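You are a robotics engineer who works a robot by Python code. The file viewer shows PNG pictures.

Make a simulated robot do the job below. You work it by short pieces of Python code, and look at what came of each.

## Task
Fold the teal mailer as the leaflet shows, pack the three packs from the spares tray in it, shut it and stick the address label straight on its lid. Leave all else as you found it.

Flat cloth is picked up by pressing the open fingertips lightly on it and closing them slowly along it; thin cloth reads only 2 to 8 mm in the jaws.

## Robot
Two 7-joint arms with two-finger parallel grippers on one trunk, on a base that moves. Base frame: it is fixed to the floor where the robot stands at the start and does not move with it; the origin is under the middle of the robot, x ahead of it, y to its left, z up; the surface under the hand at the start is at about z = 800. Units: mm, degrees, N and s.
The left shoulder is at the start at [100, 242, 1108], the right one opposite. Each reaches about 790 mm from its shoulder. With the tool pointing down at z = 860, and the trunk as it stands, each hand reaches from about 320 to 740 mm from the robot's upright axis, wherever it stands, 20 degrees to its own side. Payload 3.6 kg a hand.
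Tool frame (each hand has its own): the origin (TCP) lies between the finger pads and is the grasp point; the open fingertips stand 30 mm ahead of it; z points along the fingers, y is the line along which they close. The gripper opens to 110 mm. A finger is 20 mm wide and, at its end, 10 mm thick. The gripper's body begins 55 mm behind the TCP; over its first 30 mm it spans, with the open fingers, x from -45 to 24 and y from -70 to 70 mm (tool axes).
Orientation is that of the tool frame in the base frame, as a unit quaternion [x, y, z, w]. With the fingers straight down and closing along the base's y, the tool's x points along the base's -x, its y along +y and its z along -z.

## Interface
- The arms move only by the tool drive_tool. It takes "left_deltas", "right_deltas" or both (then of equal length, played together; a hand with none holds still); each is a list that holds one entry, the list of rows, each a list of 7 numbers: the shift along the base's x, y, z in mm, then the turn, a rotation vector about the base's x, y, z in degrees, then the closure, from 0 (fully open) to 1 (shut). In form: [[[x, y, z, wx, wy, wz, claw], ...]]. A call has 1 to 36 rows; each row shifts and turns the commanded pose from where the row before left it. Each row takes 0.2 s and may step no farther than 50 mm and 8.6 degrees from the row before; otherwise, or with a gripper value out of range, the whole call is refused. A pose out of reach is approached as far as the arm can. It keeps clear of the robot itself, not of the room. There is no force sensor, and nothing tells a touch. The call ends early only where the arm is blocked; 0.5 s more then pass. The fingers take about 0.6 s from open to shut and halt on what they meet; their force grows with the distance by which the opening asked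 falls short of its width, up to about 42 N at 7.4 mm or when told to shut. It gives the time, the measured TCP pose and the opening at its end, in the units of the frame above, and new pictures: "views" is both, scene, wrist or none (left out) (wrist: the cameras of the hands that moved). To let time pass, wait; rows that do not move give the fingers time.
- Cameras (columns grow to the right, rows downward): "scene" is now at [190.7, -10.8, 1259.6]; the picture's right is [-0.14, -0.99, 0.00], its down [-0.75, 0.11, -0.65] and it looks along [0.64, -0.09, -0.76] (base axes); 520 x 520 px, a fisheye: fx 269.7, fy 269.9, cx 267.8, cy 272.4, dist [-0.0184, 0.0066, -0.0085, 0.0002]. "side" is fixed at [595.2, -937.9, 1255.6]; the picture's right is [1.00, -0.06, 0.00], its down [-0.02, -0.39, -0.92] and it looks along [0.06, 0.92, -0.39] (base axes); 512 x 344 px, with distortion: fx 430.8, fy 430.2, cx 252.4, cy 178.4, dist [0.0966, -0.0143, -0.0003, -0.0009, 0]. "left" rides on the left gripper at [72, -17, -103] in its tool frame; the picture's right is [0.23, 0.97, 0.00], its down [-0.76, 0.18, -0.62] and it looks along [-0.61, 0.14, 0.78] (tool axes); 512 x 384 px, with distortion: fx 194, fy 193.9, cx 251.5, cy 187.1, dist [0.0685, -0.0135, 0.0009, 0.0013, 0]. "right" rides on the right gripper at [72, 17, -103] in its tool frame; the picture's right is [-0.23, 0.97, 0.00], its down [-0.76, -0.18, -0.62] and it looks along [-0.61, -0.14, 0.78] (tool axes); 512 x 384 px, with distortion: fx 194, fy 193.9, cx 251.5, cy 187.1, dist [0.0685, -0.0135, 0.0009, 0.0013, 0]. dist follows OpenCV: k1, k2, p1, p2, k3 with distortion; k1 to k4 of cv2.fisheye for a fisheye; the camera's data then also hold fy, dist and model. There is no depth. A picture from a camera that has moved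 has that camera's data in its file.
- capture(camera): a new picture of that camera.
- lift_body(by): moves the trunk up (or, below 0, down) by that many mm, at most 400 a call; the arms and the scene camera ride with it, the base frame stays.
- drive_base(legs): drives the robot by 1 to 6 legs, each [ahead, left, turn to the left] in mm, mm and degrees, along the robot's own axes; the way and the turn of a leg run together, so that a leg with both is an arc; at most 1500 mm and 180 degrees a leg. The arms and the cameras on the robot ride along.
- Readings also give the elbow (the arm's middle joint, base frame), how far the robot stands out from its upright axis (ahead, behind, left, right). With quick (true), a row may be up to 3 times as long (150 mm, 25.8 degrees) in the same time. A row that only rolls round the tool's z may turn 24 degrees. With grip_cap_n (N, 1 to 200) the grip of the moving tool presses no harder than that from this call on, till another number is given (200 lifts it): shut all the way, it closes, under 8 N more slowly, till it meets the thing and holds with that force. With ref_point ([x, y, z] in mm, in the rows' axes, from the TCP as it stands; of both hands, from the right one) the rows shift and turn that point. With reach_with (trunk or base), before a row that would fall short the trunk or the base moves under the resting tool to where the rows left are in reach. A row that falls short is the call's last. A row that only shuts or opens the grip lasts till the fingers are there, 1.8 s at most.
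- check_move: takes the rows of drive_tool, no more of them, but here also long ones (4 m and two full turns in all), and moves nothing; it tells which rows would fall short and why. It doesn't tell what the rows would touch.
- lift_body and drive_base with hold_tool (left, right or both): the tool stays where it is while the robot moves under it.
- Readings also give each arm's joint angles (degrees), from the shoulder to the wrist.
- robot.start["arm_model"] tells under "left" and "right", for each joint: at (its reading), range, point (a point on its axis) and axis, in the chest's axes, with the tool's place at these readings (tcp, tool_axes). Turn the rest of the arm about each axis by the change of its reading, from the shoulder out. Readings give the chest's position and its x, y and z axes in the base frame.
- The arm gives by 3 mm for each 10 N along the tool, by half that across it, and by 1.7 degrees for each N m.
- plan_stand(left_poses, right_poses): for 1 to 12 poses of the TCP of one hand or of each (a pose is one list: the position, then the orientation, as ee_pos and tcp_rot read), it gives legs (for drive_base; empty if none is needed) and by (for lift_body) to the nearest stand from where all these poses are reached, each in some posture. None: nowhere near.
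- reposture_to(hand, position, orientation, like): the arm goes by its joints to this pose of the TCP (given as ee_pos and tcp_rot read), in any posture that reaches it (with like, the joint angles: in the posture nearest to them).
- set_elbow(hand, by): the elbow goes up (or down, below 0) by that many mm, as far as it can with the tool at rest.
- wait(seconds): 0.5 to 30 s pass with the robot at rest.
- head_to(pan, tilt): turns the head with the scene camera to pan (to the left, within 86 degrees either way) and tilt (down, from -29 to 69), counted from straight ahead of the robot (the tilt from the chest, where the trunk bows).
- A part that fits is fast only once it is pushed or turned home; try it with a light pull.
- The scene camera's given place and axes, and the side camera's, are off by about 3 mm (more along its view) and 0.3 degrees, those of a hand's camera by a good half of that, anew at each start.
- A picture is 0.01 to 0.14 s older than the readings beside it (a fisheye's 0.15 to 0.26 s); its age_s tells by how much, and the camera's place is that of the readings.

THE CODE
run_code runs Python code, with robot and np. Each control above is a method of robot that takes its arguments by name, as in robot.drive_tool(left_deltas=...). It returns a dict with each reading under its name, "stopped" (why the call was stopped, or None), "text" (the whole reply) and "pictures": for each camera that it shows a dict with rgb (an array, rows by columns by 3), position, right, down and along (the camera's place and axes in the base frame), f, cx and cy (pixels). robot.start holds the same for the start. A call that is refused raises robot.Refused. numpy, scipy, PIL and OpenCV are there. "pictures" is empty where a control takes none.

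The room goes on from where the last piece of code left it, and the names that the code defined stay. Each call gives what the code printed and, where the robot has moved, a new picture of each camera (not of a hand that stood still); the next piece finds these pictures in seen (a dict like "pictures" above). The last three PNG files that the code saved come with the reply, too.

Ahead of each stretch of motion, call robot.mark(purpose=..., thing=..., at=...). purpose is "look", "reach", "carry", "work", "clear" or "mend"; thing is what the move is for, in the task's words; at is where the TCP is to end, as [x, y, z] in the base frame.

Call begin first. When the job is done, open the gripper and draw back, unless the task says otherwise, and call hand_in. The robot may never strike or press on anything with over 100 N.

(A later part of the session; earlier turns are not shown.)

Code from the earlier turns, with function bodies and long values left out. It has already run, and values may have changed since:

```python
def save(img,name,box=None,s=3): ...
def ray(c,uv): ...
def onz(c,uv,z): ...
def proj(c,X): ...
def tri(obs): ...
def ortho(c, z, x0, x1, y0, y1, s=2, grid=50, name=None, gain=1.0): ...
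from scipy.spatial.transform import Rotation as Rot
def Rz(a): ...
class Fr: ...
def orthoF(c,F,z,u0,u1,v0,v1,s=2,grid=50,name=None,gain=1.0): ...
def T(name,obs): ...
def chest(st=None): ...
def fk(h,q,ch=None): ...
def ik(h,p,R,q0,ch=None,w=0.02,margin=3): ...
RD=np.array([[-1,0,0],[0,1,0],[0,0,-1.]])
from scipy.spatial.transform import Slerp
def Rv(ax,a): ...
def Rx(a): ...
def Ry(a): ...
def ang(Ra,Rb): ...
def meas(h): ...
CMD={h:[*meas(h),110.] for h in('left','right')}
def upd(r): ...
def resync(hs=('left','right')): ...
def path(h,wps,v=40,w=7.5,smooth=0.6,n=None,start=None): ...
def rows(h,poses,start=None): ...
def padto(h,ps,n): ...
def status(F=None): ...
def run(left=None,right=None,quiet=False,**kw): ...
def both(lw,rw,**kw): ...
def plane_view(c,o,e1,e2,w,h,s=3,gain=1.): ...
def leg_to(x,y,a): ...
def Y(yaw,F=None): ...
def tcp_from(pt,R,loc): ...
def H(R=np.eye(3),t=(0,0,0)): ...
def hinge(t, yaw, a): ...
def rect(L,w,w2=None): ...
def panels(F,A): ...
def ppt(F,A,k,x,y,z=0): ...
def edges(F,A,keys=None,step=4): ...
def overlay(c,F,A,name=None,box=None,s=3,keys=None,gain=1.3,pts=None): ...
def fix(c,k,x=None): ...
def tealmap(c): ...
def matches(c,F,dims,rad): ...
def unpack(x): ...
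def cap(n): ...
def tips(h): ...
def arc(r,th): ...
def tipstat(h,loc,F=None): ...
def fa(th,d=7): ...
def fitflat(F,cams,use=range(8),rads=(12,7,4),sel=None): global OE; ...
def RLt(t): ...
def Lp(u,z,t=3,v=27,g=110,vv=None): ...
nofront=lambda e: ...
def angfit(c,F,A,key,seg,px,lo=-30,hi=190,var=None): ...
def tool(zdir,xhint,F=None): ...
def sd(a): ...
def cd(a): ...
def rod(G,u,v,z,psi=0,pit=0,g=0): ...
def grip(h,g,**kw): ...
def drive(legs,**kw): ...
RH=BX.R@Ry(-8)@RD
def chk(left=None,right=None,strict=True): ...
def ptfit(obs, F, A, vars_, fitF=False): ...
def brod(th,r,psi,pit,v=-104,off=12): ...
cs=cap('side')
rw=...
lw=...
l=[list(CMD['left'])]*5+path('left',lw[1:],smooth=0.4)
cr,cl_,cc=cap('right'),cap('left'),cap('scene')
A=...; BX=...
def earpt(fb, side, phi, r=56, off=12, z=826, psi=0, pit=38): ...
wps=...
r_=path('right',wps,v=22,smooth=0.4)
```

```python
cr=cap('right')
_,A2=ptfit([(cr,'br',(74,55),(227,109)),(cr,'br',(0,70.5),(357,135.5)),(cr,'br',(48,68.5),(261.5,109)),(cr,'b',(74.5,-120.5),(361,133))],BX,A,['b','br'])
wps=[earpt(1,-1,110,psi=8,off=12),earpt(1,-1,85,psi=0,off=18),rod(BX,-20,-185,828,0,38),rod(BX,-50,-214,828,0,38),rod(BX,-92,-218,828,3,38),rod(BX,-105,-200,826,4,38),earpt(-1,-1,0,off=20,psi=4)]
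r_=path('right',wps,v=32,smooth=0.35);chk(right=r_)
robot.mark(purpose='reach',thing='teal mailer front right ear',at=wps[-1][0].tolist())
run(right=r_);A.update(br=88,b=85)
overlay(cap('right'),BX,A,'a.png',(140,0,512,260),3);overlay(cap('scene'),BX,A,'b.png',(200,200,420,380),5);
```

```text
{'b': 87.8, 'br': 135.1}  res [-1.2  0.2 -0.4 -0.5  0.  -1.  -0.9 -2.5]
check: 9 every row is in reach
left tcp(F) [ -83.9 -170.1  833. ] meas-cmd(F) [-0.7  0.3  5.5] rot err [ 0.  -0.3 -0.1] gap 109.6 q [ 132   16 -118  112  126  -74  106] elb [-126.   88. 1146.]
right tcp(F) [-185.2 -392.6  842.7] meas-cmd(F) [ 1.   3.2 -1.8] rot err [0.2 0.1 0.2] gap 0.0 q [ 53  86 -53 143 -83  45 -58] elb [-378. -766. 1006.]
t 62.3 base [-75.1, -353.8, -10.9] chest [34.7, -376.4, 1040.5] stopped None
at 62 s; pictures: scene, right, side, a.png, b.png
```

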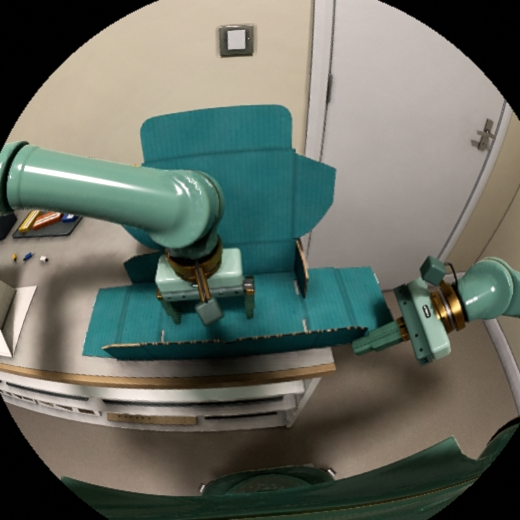

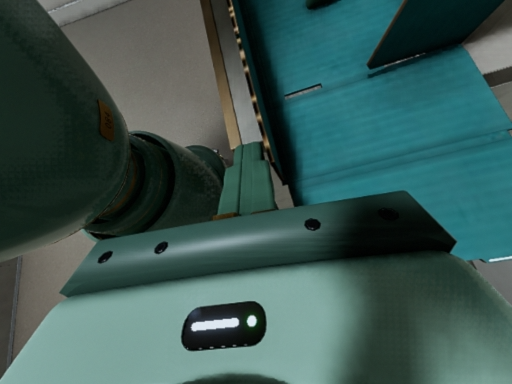

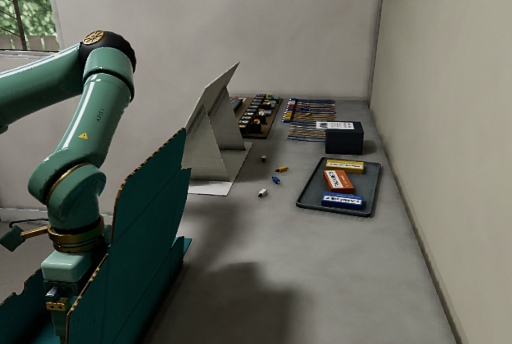

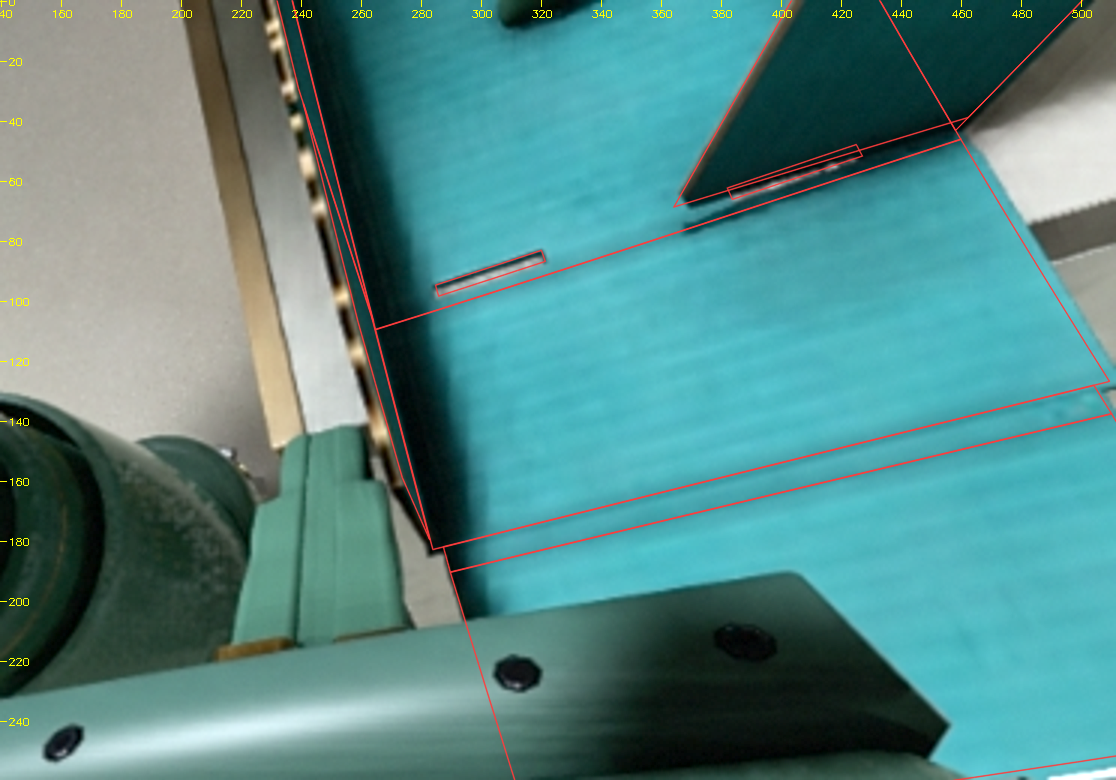

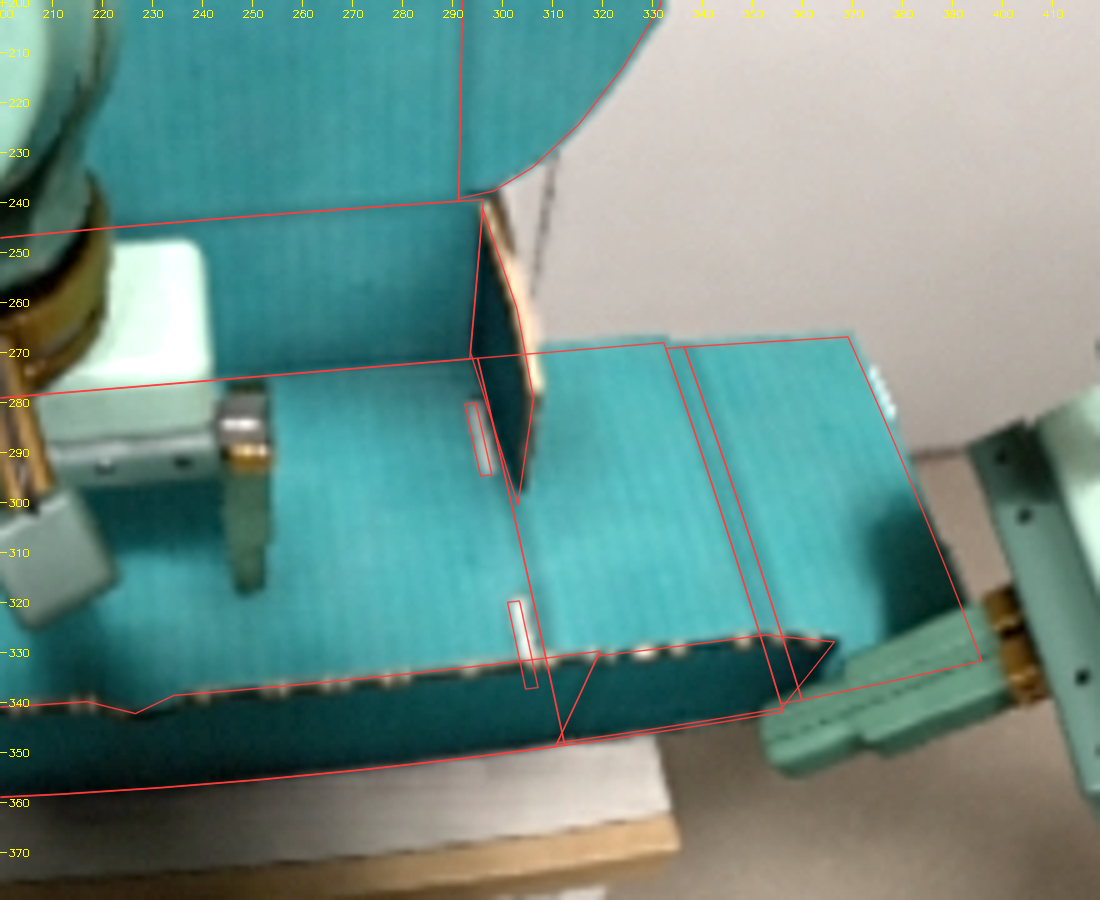

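```python
wps=[earpt(-1,-1,ph,psi=np.interp(ph,[0,40,137],[4,-2,-12]),off=np.interp(ph,[0,45,90,137],[13,12,8,12])) for ph in(0,20,40,60,80,100,120,140)]
r_=path('right',wps,v=22,smooth=0.4);chk(right=r_)
robot.mark(purpose='work',thing='teal mailer front right ear',at=wps[-1][0].tolist())
run(right=r_,quiet=True);tipstat('right',(0,0,30));crE=cap('right')
wps=[earpt(-1,-1,112,psi=-8,off=12),earpt(-1,-1,88,psi=-5,off=20),rod(BX,-20,-150,895,-5,45)]
r_=path('right',wps,v=28,smooth=0.35);chk(right=r_)
robot.mark(purpose='clear',thing='teal mailer front right ear',at=wps[-1][0].tolist())
run(right=r_)
A['fr']=138;overlay(crE,BX,A,'b.png',(60,0,420,260),2.5)
A['fr']=89;overlay(cap('right'),BX,A,'a.png',(100,0,420,260),3);
```

```text
check: 8 every row is in reach
tip meas [-34.1 -83.5 825.2] cmd [-34.8 -85.3 826. ]
check: 6 every row is in reach
left tcp(F) [ -83.9 -170.1  833. ] meas-cmd(F) [-0.7  0.3  5.5] rot err [ 0.  -0.3 -0.1] gap 109.6 q [ 132   16 -118  112  126  -74  106] elb [-126.   88. 1146.]
right tcp(F) [-104.  -371.3  914.7] meas-cmd(F) [-2.2 -1.7 -1.5] rot err [ 0.1 -0.4 -0.5] gap 0.0 q [ 80  64 -54 126 -91  80 -60] elb [-273. -726.  971.]
t 65.8 base [-75.2, -353.8, -10.9] chest [34.6, -376.4, 1040.5] stopped None
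at 66 s; pictures: scene, right, side, b.png, a.png
```

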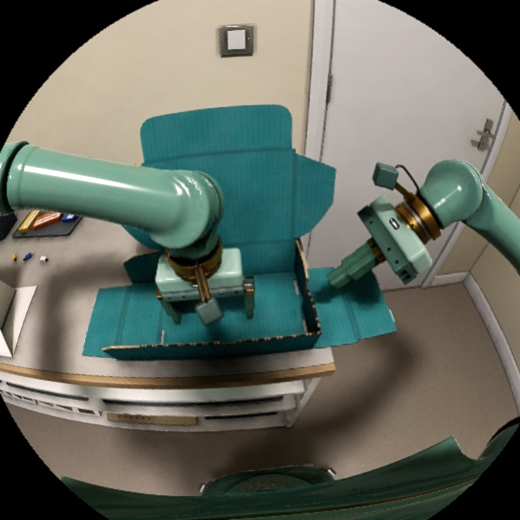

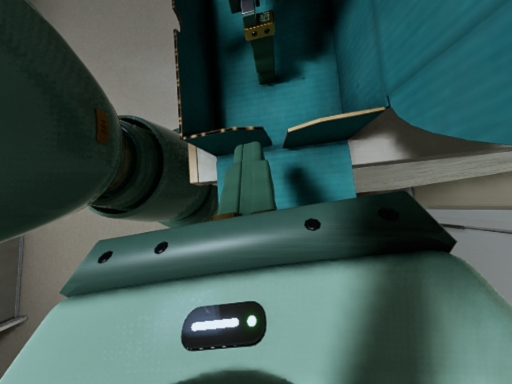

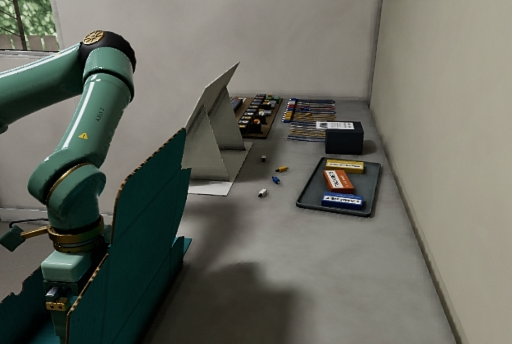

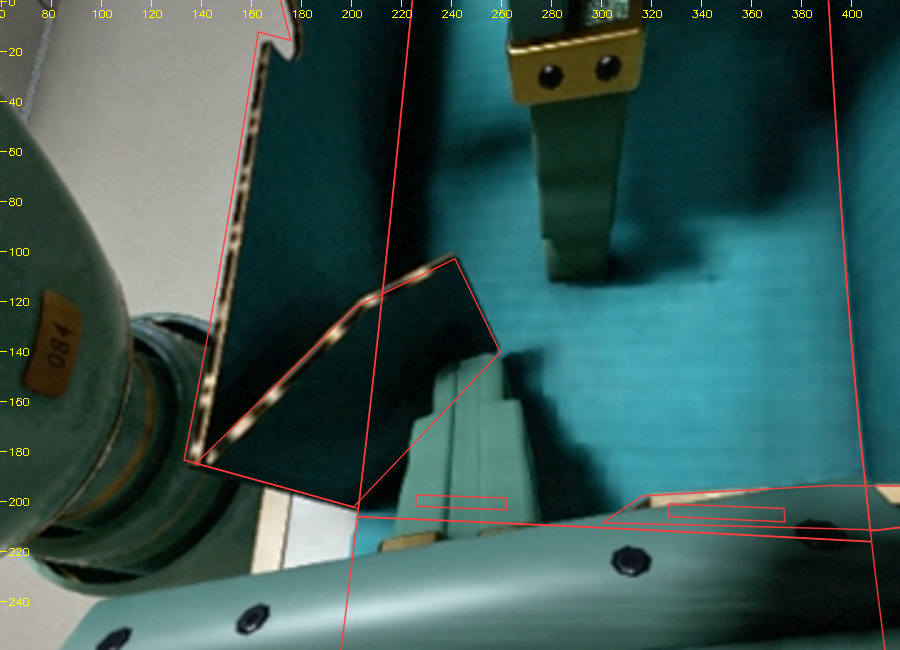

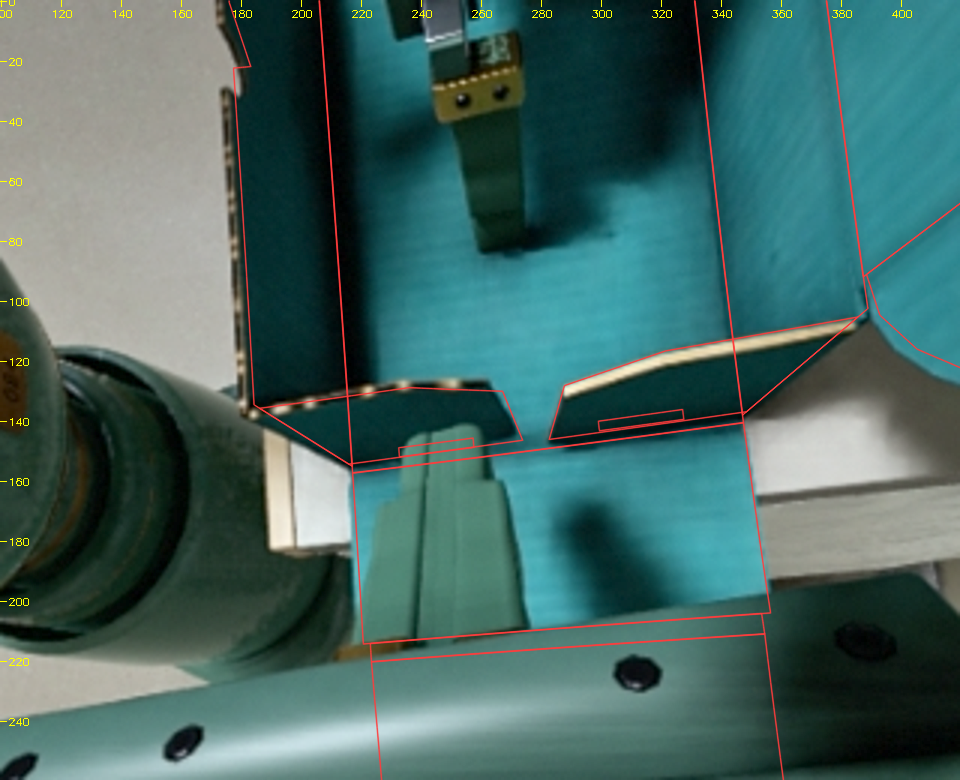

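```python
A.update(f=83.5,fr=90)
def ltool(u,v,z,tilt=40,psi=0,g=0,loc=(0,0,30),side=1):
    R=BX.R@Rz(-side*psi)@Rx(-side*tilt)@RD   # hand leans outward by tilt
    return (tcp_from(BX.w([u,v,z]),R,loc),R,g)
def earL(fb,phi,r=56,off=12,z=826,psi=0,tilt=40):
    e=np.array([-fb*sd(phi),cd(phi)]);n=np.array([fb*cd(phi),sd(phi)])
    p=np.array([fb*80,120.5])+r*e+off*n
    return ltool(p[0],p[1],z,tilt,psi)
print(BX.R.T@ltool(0,0,0,40,12)[1][:,2])
lw=[(BX.w([-10,30,870]),None,90,25),(BX.w([-5,45,922]),None,60),ltool(30,190,885,25),ltool(95,222,845,40),earL(1,0,r=60,off=21)]
rw=[(BX.w([-20,-150,935]),BX.R@Rz(-65)@Ry(0)@RD@Ry(-25),10),(BX.w([-5,-80,925]),Y(-15,BX),40),(BX.w([0,-70,850]),Y(0,BX),40),(BX.w([0,-70,826.5]),None,40,10)]
print(BX.R.T@rw[0][1][:,2], BX.R.T@CMD['right'][1][:,2])
```

```text
[-0.1 -0.6 -0.8]
[ 0.2 -0.4 -0.9] [-0.1  0.7 -0.7]
at 66 s; pictures: none, as the robot has not moved
```

```python
def mid(Ra,Rb,t): return Slerp([0,1],Rot.from_matrix([Ra,Rb]))(t).as_matrix()
def ltool(u,v,z,tilt=40,psi=0,g=0,loc=(0,0,30),side=1):
    R=BX.R@Rz(side*psi)@Rx(-side*tilt)@RD
    return (tcp_from(BX.w([u,v,z]),R,loc),R,g)
lw=[(BX.w([-10,30,870]),None,90,25),(BX.w([-5,45,922]),None,60),ltool(30,190,885,25),ltool(95,222,845,40),earL(1,0,r=60,off=21)]
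R0_=CMD['right'][1]
rw=[(BX.w([-15,-150,935]),mid(R0_,Y(0,BX),.45),10),(BX.w([-5,-80,925]),mid(R0_,Y(0,BX),.9),40),(BX.w([0,-70,850]),Y(0,BX),40),(BX.w([0,-70,826.5]),None,40,10)]
l,r_=both(lw,rw);chk(l,r_)
robot.mark(purpose='reach',thing='teal mailer back left ear',at=lw[-1][0].tolist())
run(l,r_)
overlay(cap('left'),BX,A,'a.png',(60,0,460,260),2.8);overlay(cap('scene'),BX,A,'b.png',(40,200,420,380),3.2);
```

```text
check: 17 every row is in reach
left tcp(F) [ 27.5  -1.7 850.9] meas-cmd(F) [-1.8  1.   1.9] rot err [ 0.3  0.3 -0.1] gap 0.3 q [ 114   55 -105   92  150  -71   41] elb [-216.  266. 1047.]
right tcp(F) [ -77.7 -267.6  832.3] meas-cmd(F) [2.7 1.5 5.8] rot err [ 0.  -0.2  0. ] gap 40.0 q [ 109   23  -94  111 -123  105 -124] elb [-117. -554. 1041.]
t 69.7 base [-75.2, -353.9, -10.9] chest [35.1, -375.6, 1040.8] stopped None
at 70 s; pictures: scene, right, left, side, a.png, b.png
```

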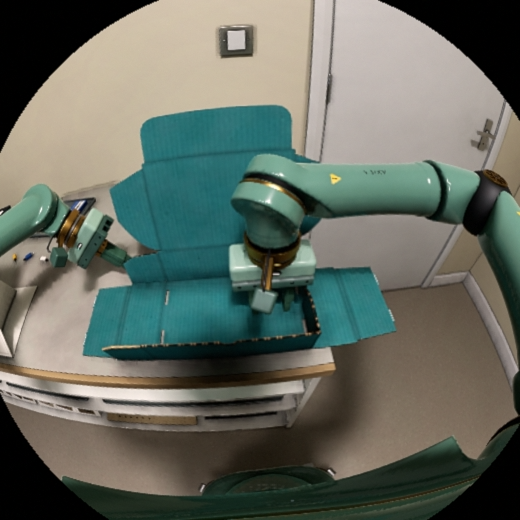

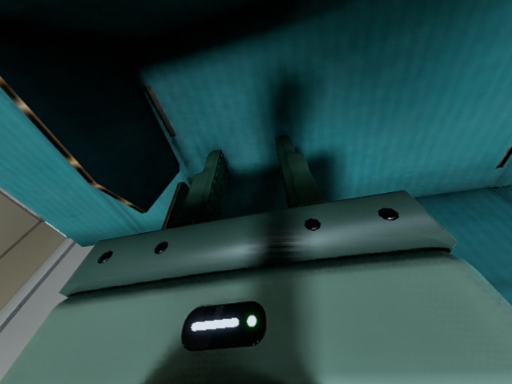

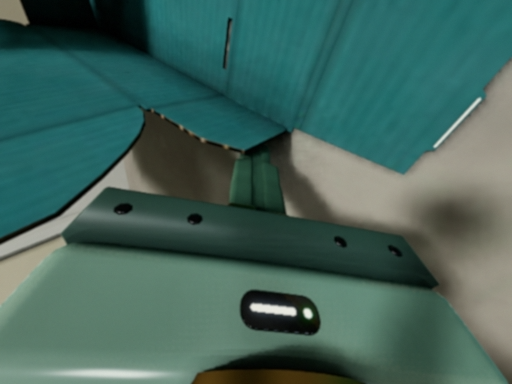

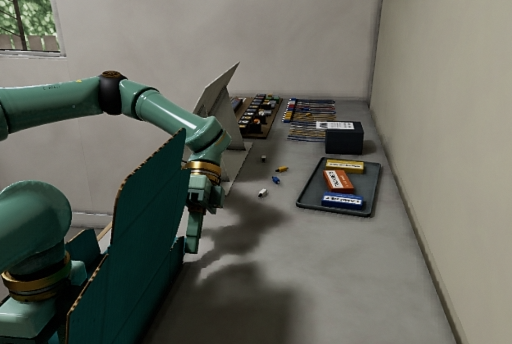

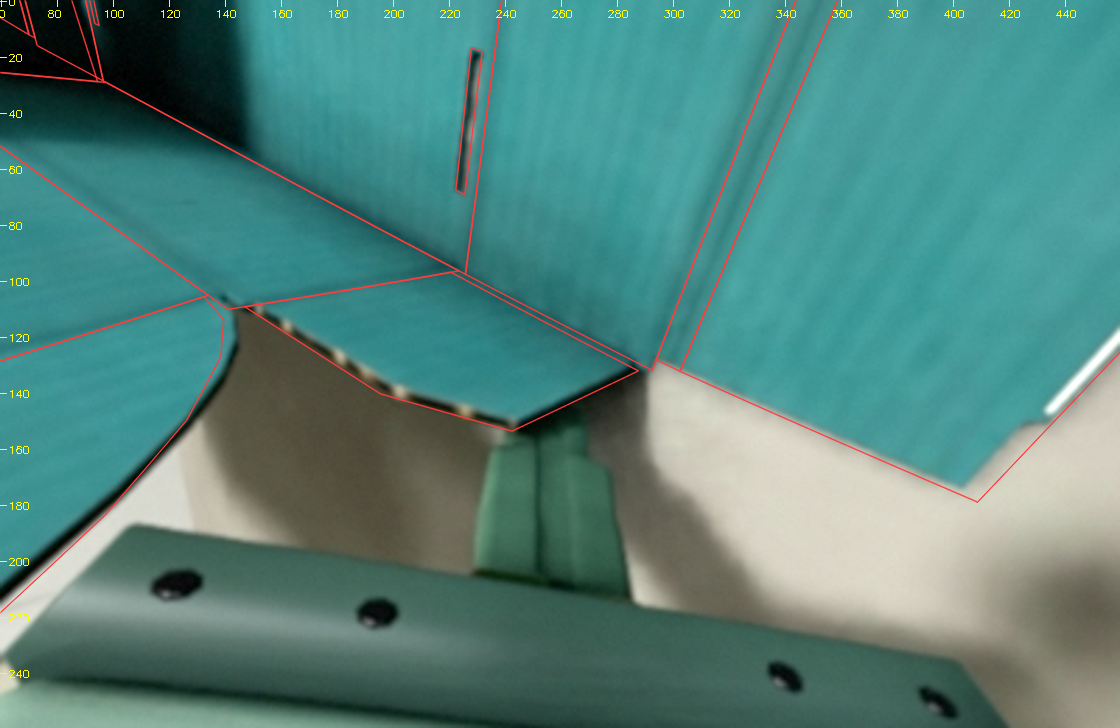

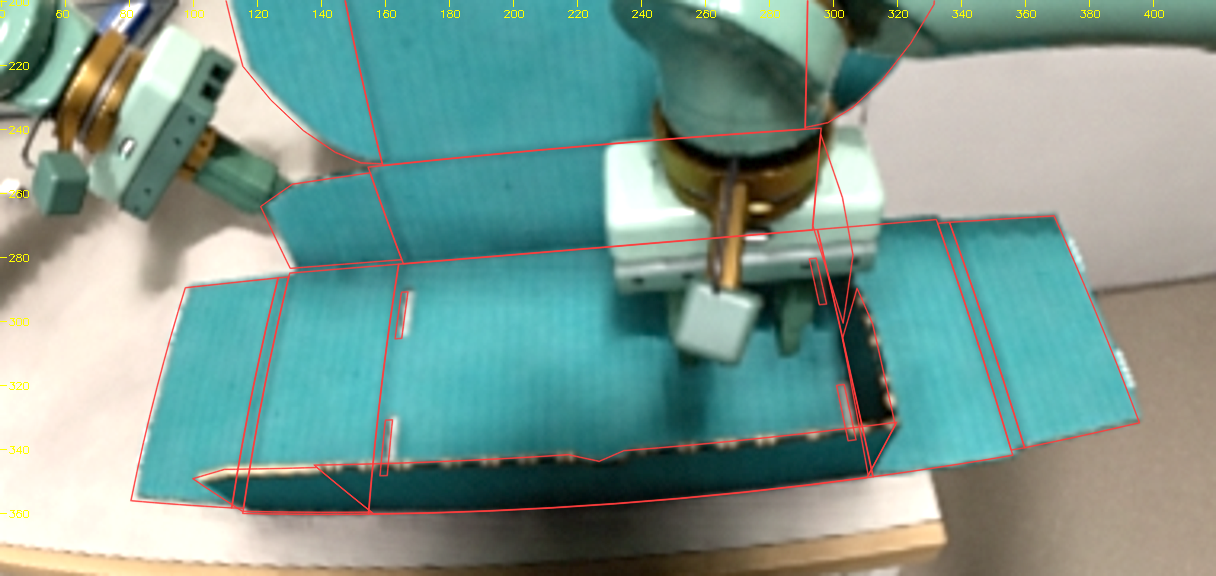

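```python
offs=lambda ph:np.interp(ph,[0,45,90,137],[13,13,9.5,13])
w1=[earL(1,ph,psi=np.interp(ph,[0,60,137],[0,2,12]),off=offs(ph)) for ph in(0,20,40,60,80,100,120,139)]
w2=[earL(1,110,psi=8,off=13),earL(1,85,off=20),ltool(-20,187,828),ltool(-50,215,828),ltool(-92,219,828),ltool(-105,200,826),earL(-1,0,off=20)]
w3=[earL(-1,ph,psi=np.interp(ph,[0,60,137],[0,-2,-10]),off=offs(ph)) for ph in(0,20,40,60,80,100,120,139)]
p1=path('left',w1,v=22,smooth=0.4);p2=path('left',w2,v=32,smooth=0.35,start=p1[-1]);p3=path('left',w3,v=22,smooth=0.4,start=p2[-1])
chk(p1+p2+p3)
robot.mark(purpose='work',thing='teal mailer back left ear',at=w1[-1][0].tolist());run(p1,quiet=True);c1=cap('left')
robot.mark(purpose='reach',thing='teal mailer front left ear',at=w2[-1][0].tolist());run(p2,quiet=True)
robot.mark(purpose='work',thing='teal mailer front left ear',at=w3[-1][0].tolist());run(p3)
A.update(bl=137,fl=0);overlay(c1,BX,A,'b.png',(60,0,460,260),2.3)
A.update(bl=89,fl=137);overlay(cap('left'),BX,A,'a.png',(60,0,460,260),2.8);
```

```text
check: 25 every row is in reach
left tcp(F) [-104.7  -93.   850.6] meas-cmd(F) [ 0.  -0.5  1.6] rot err [-0.1  0.1  0. ] gap 0.3 q [ 116   57 -107  123  133  -57   55] elb [-222.  272. 1055.]
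right tcp(F) [ -77.8 -267.5  832.3] meas-cmd(F) [2.6 1.6 5.8] rot err [ 0.  -0.2  0. ] gap 40.4 q [ 109   23  -94  111 -124  105 -124] elb [-117. -554. 1041.]
t 76.6 base [-75.1, -353.8, -10.9] chest [35.0, -375.5, 1041.2] stopped None
at 77 s; pictures: scene, left, side, b.png, a.png
```

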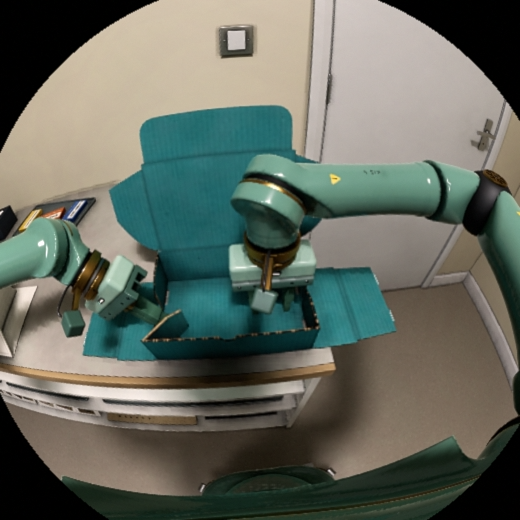

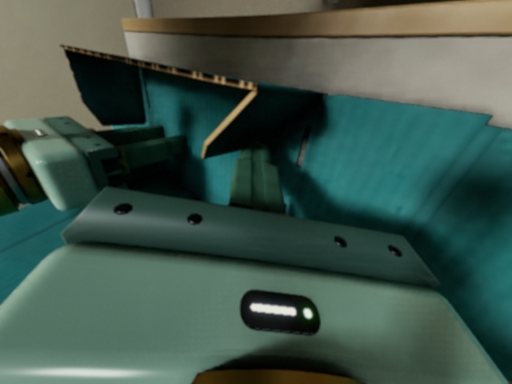

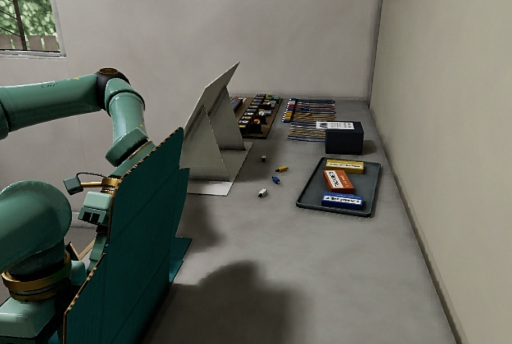

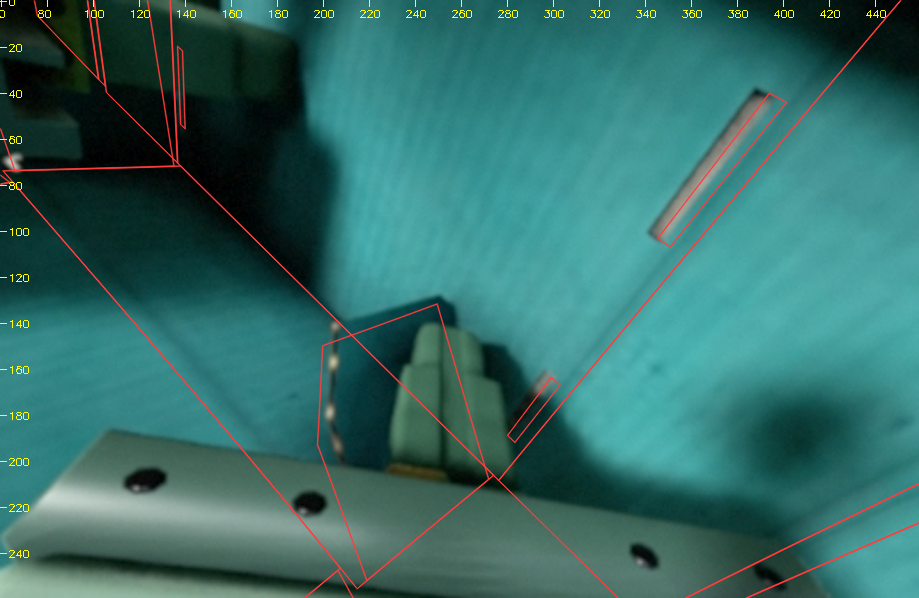

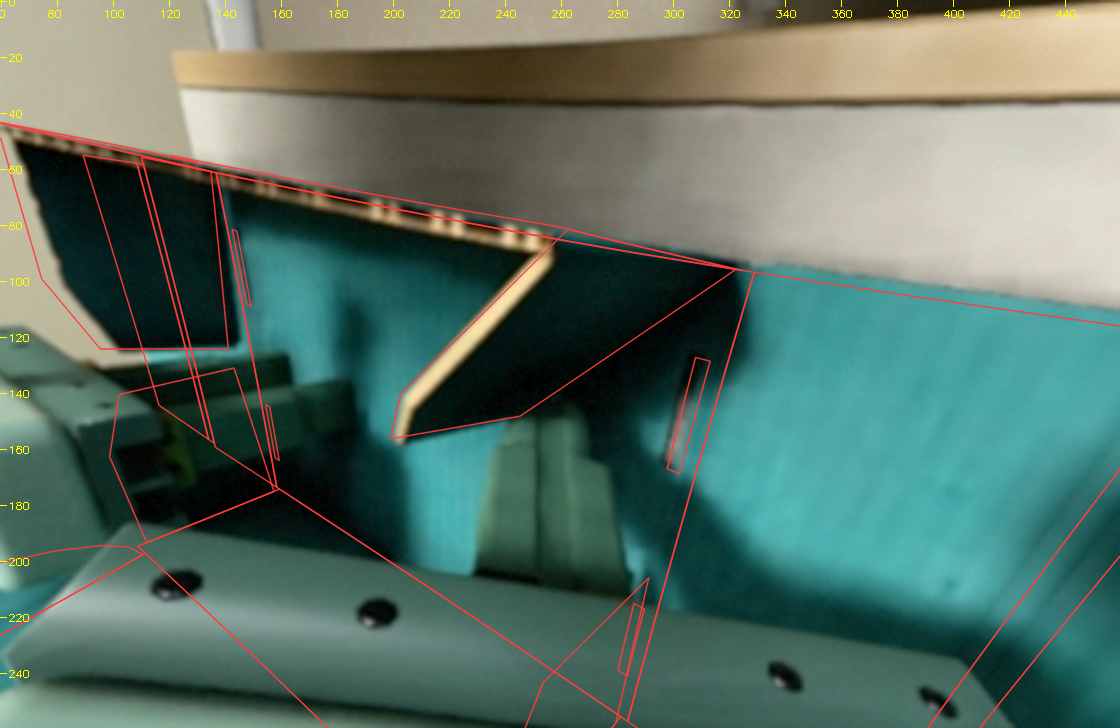

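```python
PO=(0,54.1,30)
def Lo(v,z,t,g=110,u=0,vv=None):
    w=ltool(u,v,z,t,0,g,(0,min(g,108.2)/2,30));return w+(vv,) if vv else w
lw=[earL(-1,110,psi=-6,off=13),earL(-1,85,off=22),ltool(-10,185,850,25,0,40),Lo(281,820,3),Lo(280,799,3,vv=7)]
l=path('left',lw,v=32,smooth=0.4)
r_=path('right',[(BX.w([0,-70,824]),None,40)],v=1,smooth=0)
chk(l,r_)
robot.mark(purpose='reach',thing='teal mailer left side wall',at=lw[-1][0].tolist())
run(l,r_);tipstat('left',PO)
A.update(fl=89)
c=cap('left');overlay(c,BX,A,'a.png',(60,0,460,260),2.8,pts=tips('left'));overlay(cap('scene'),BX,A,'b.png',(40,200,420,380),3.2);
```

```text
check: 11 every row is in reach
left tcp(F) [-71.9  29.5 832.9] meas-cmd(F) [-1.2  1.1  1.1] rot err [ 0.2 -0.1  0.3] gap 110.0 q [ 129   56 -119  121  121  -86   85] elb [-226.  272. 1097.]
right tcp(F) [ -77.9 -267.5  832.2] meas-cmd(F) [2.4 1.5 8.2] rot err [ 0.2 -0.6  0.1] gap 40.4 q [ 109   23  -94  111 -124  105 -123] elb [-119. -555. 1040.]
t 79.0 base [-75.1, -353.8, -10.9] chest [34.5, -374.9, 1041.8] stopped None
tip meas [ -1.4 281.2 800.3] cmd [  0. 280. 799.]
at 79 s; pictures: scene, left, side, a.png, b.png
```

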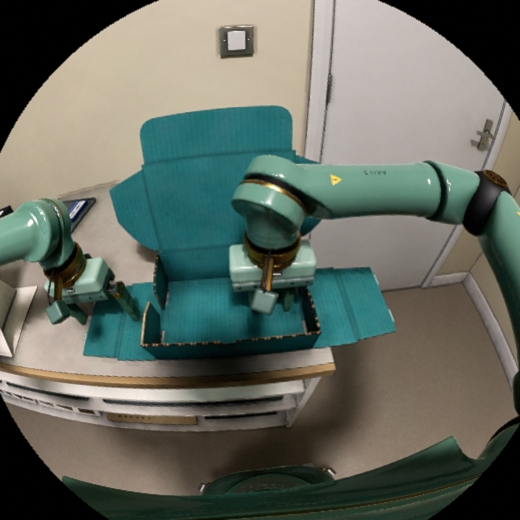

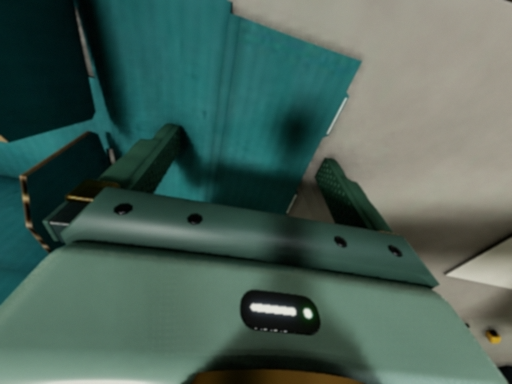

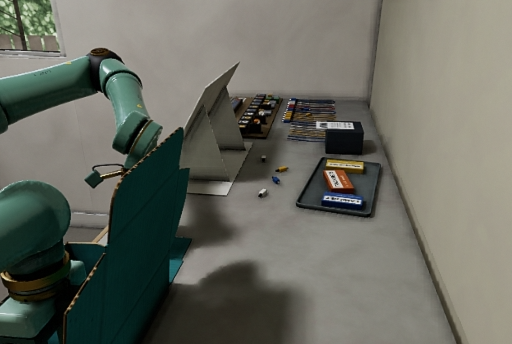

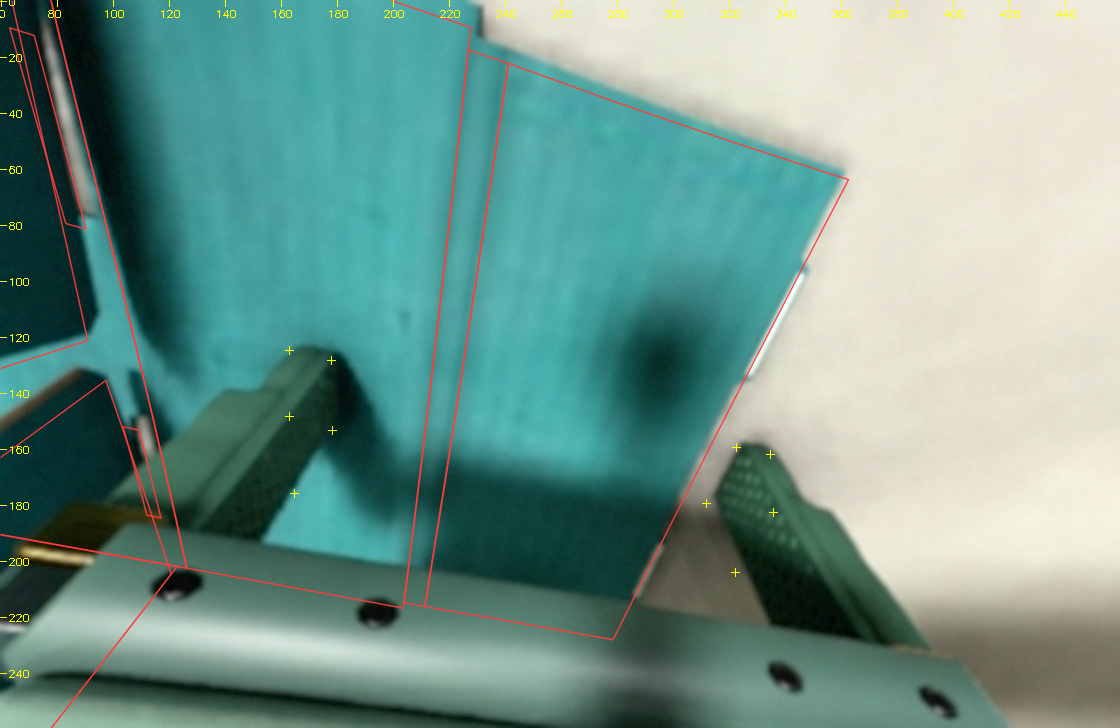

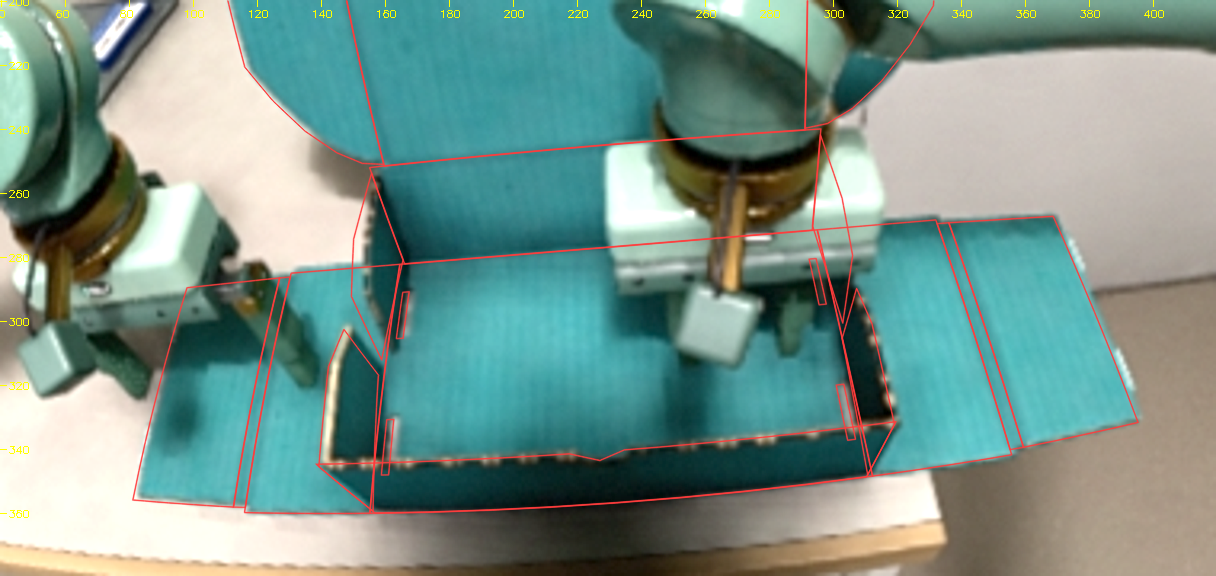

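```python
def sarc(th,r,t,dv=0): return list(Lo(200+r*cd(th)+dv,801.2+r*sd(th),t))
l=[list(Lo(v,799,t)) for v,t in((276,3),(272,3),(268,4),(265,5))]+[sarc(th,r,5,0) for th,r in((0,64.5),(4,64),(9,63.5),(15,63.5))]
robot.mark(purpose='work',thing='teal mailer left side wall',at=l[-1][0].tolist())
run(l);tipstat('left',PO)
A.update(bl=94,l1=8,l2=8)
c=cap('left');overlay(c,BX,A,'a.png',(60,0,460,260),2.8,pts=tips('left'));
```

```text
left tcp(F) [-71.2  16.6 853.7] meas-cmd(F) [0.1 5.7 1.5] rot err [ 1.3 -0.2  0.2] gap 110.1 q [ 131   54 -117  121  125  -87   86] elb [-223.  265. 1107.]
right tcp(F) [ -79.9 -266.8  832.9] meas-cmd(F) [0.5 2.3 8.9] rot err [-0.1 -0.4 -0.1] gap 40.1 q [ 109   23  -94  111 -124  105 -123] elb [-119. -555. 1040.]
t 81.1 base [-75.2, -353.8, -10.9] chest [34.0, -375.1, 1042.5] stopped None
tip meas [ -0.1 267.8 820.3] cmd [  0.  261.3 817.6]
at 81 s; pictures: scene, left, side, a.png
```

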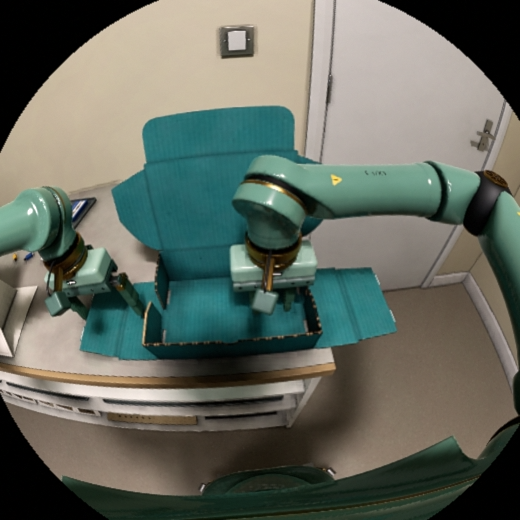

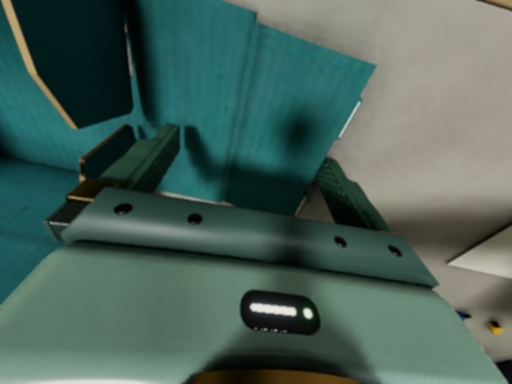

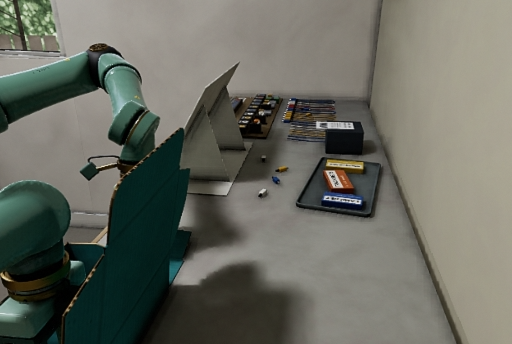

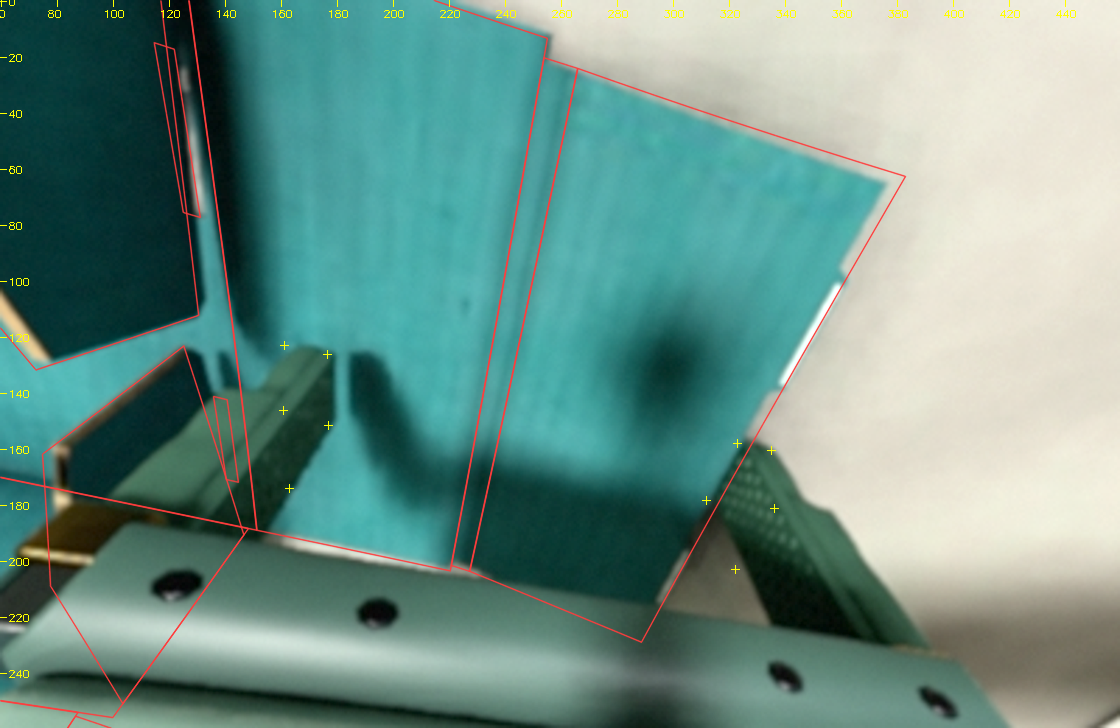

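```python
l=[sarc(th,np.interp(th,[15,45,85],[63.5,64.5,65.5]),np.interp(th,[15,35,60,84],[5,19,33,46])) for th in(21,28,35,42,49,56,63,70,77,84)]
chk(l)
robot.mark(purpose='work',thing='teal mailer left side wall',at=l[-1][0].tolist())
run(l);tipstat('left',PO)
A.update(l=0,l1=43,l2=43)
c=cap('left');overlay(c,BX,A,'a.png',(60,0,460,260),2.8,pts=tips('left'));overlay(cap('scene'),BX,A,'b.png',(30,220,250,380),4.5);
```

```text
check: 10 every row is in reach
left tcp(F) [-70.3  -8.9 926.6] meas-cmd(F) [ 1.6 -0.6  0.5] rot err [-0.1  0.1  0. ] gap 110.0 q [ 122   71 -102  117  151  -70   52] elb [-286.  309. 1062.]
right tcp(F) [ -80.  -267.   832.9] meas-cmd(F) [0.4 2.1 8.9] rot err [ 0.  -0.3 -0.1] gap 40.1 q [ 109   23  -94  111 -124  105 -123] elb [-119. -555. 1040.]
t 83.5 base [-75.1, -353.8, -10.9] chest [34.1, -375.3, 1043.1] stopped None
tip meas [  1.5 206.3 866.8] cmd [ -0.  206.8 866.3]
at 84 s; pictures: scene, left, side, a.png, b.png
```

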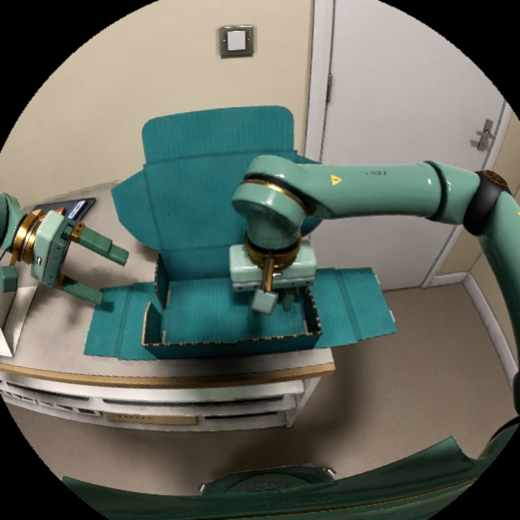

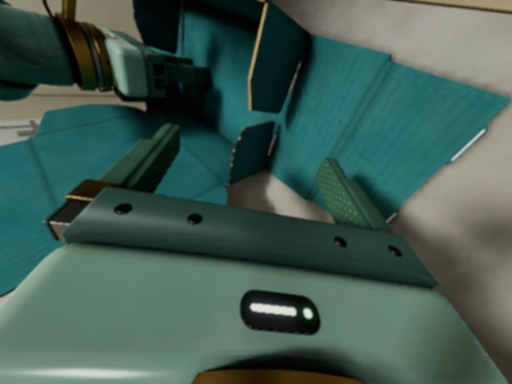

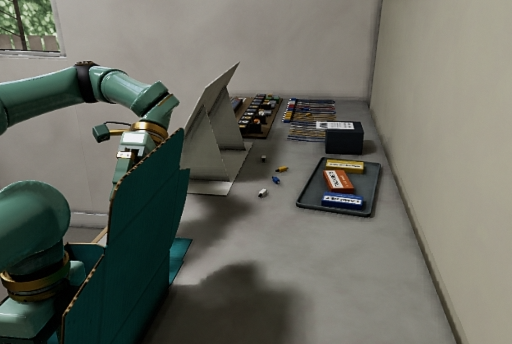

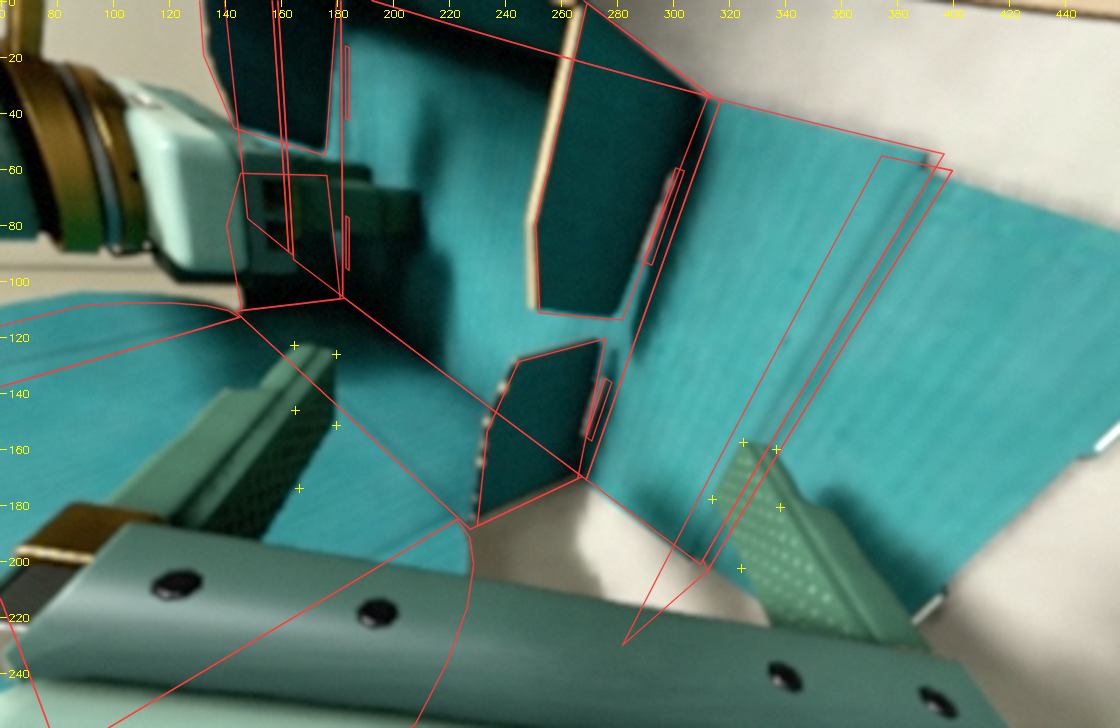

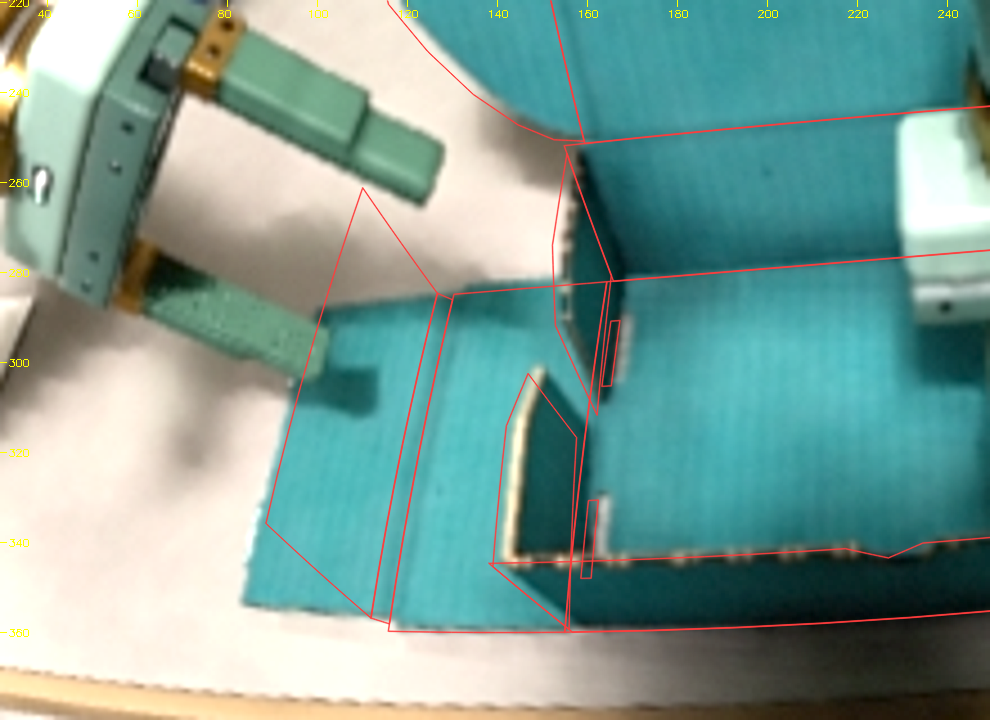

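```python
c,cc,cs=cap('left'),cap('scene'),cap('side')
A.update(l1=2,l2=2)
overlay(c,BX,A,'a.png',(240,20,512,240),4);overlay(cs,BX,A,'b.png',(140,215,220,285),12);overlay(cc,BX,A,'c.png',(70,270,180,370),9);
```

```text
at 84 s; pictures: a.png, b.png, c.png
```

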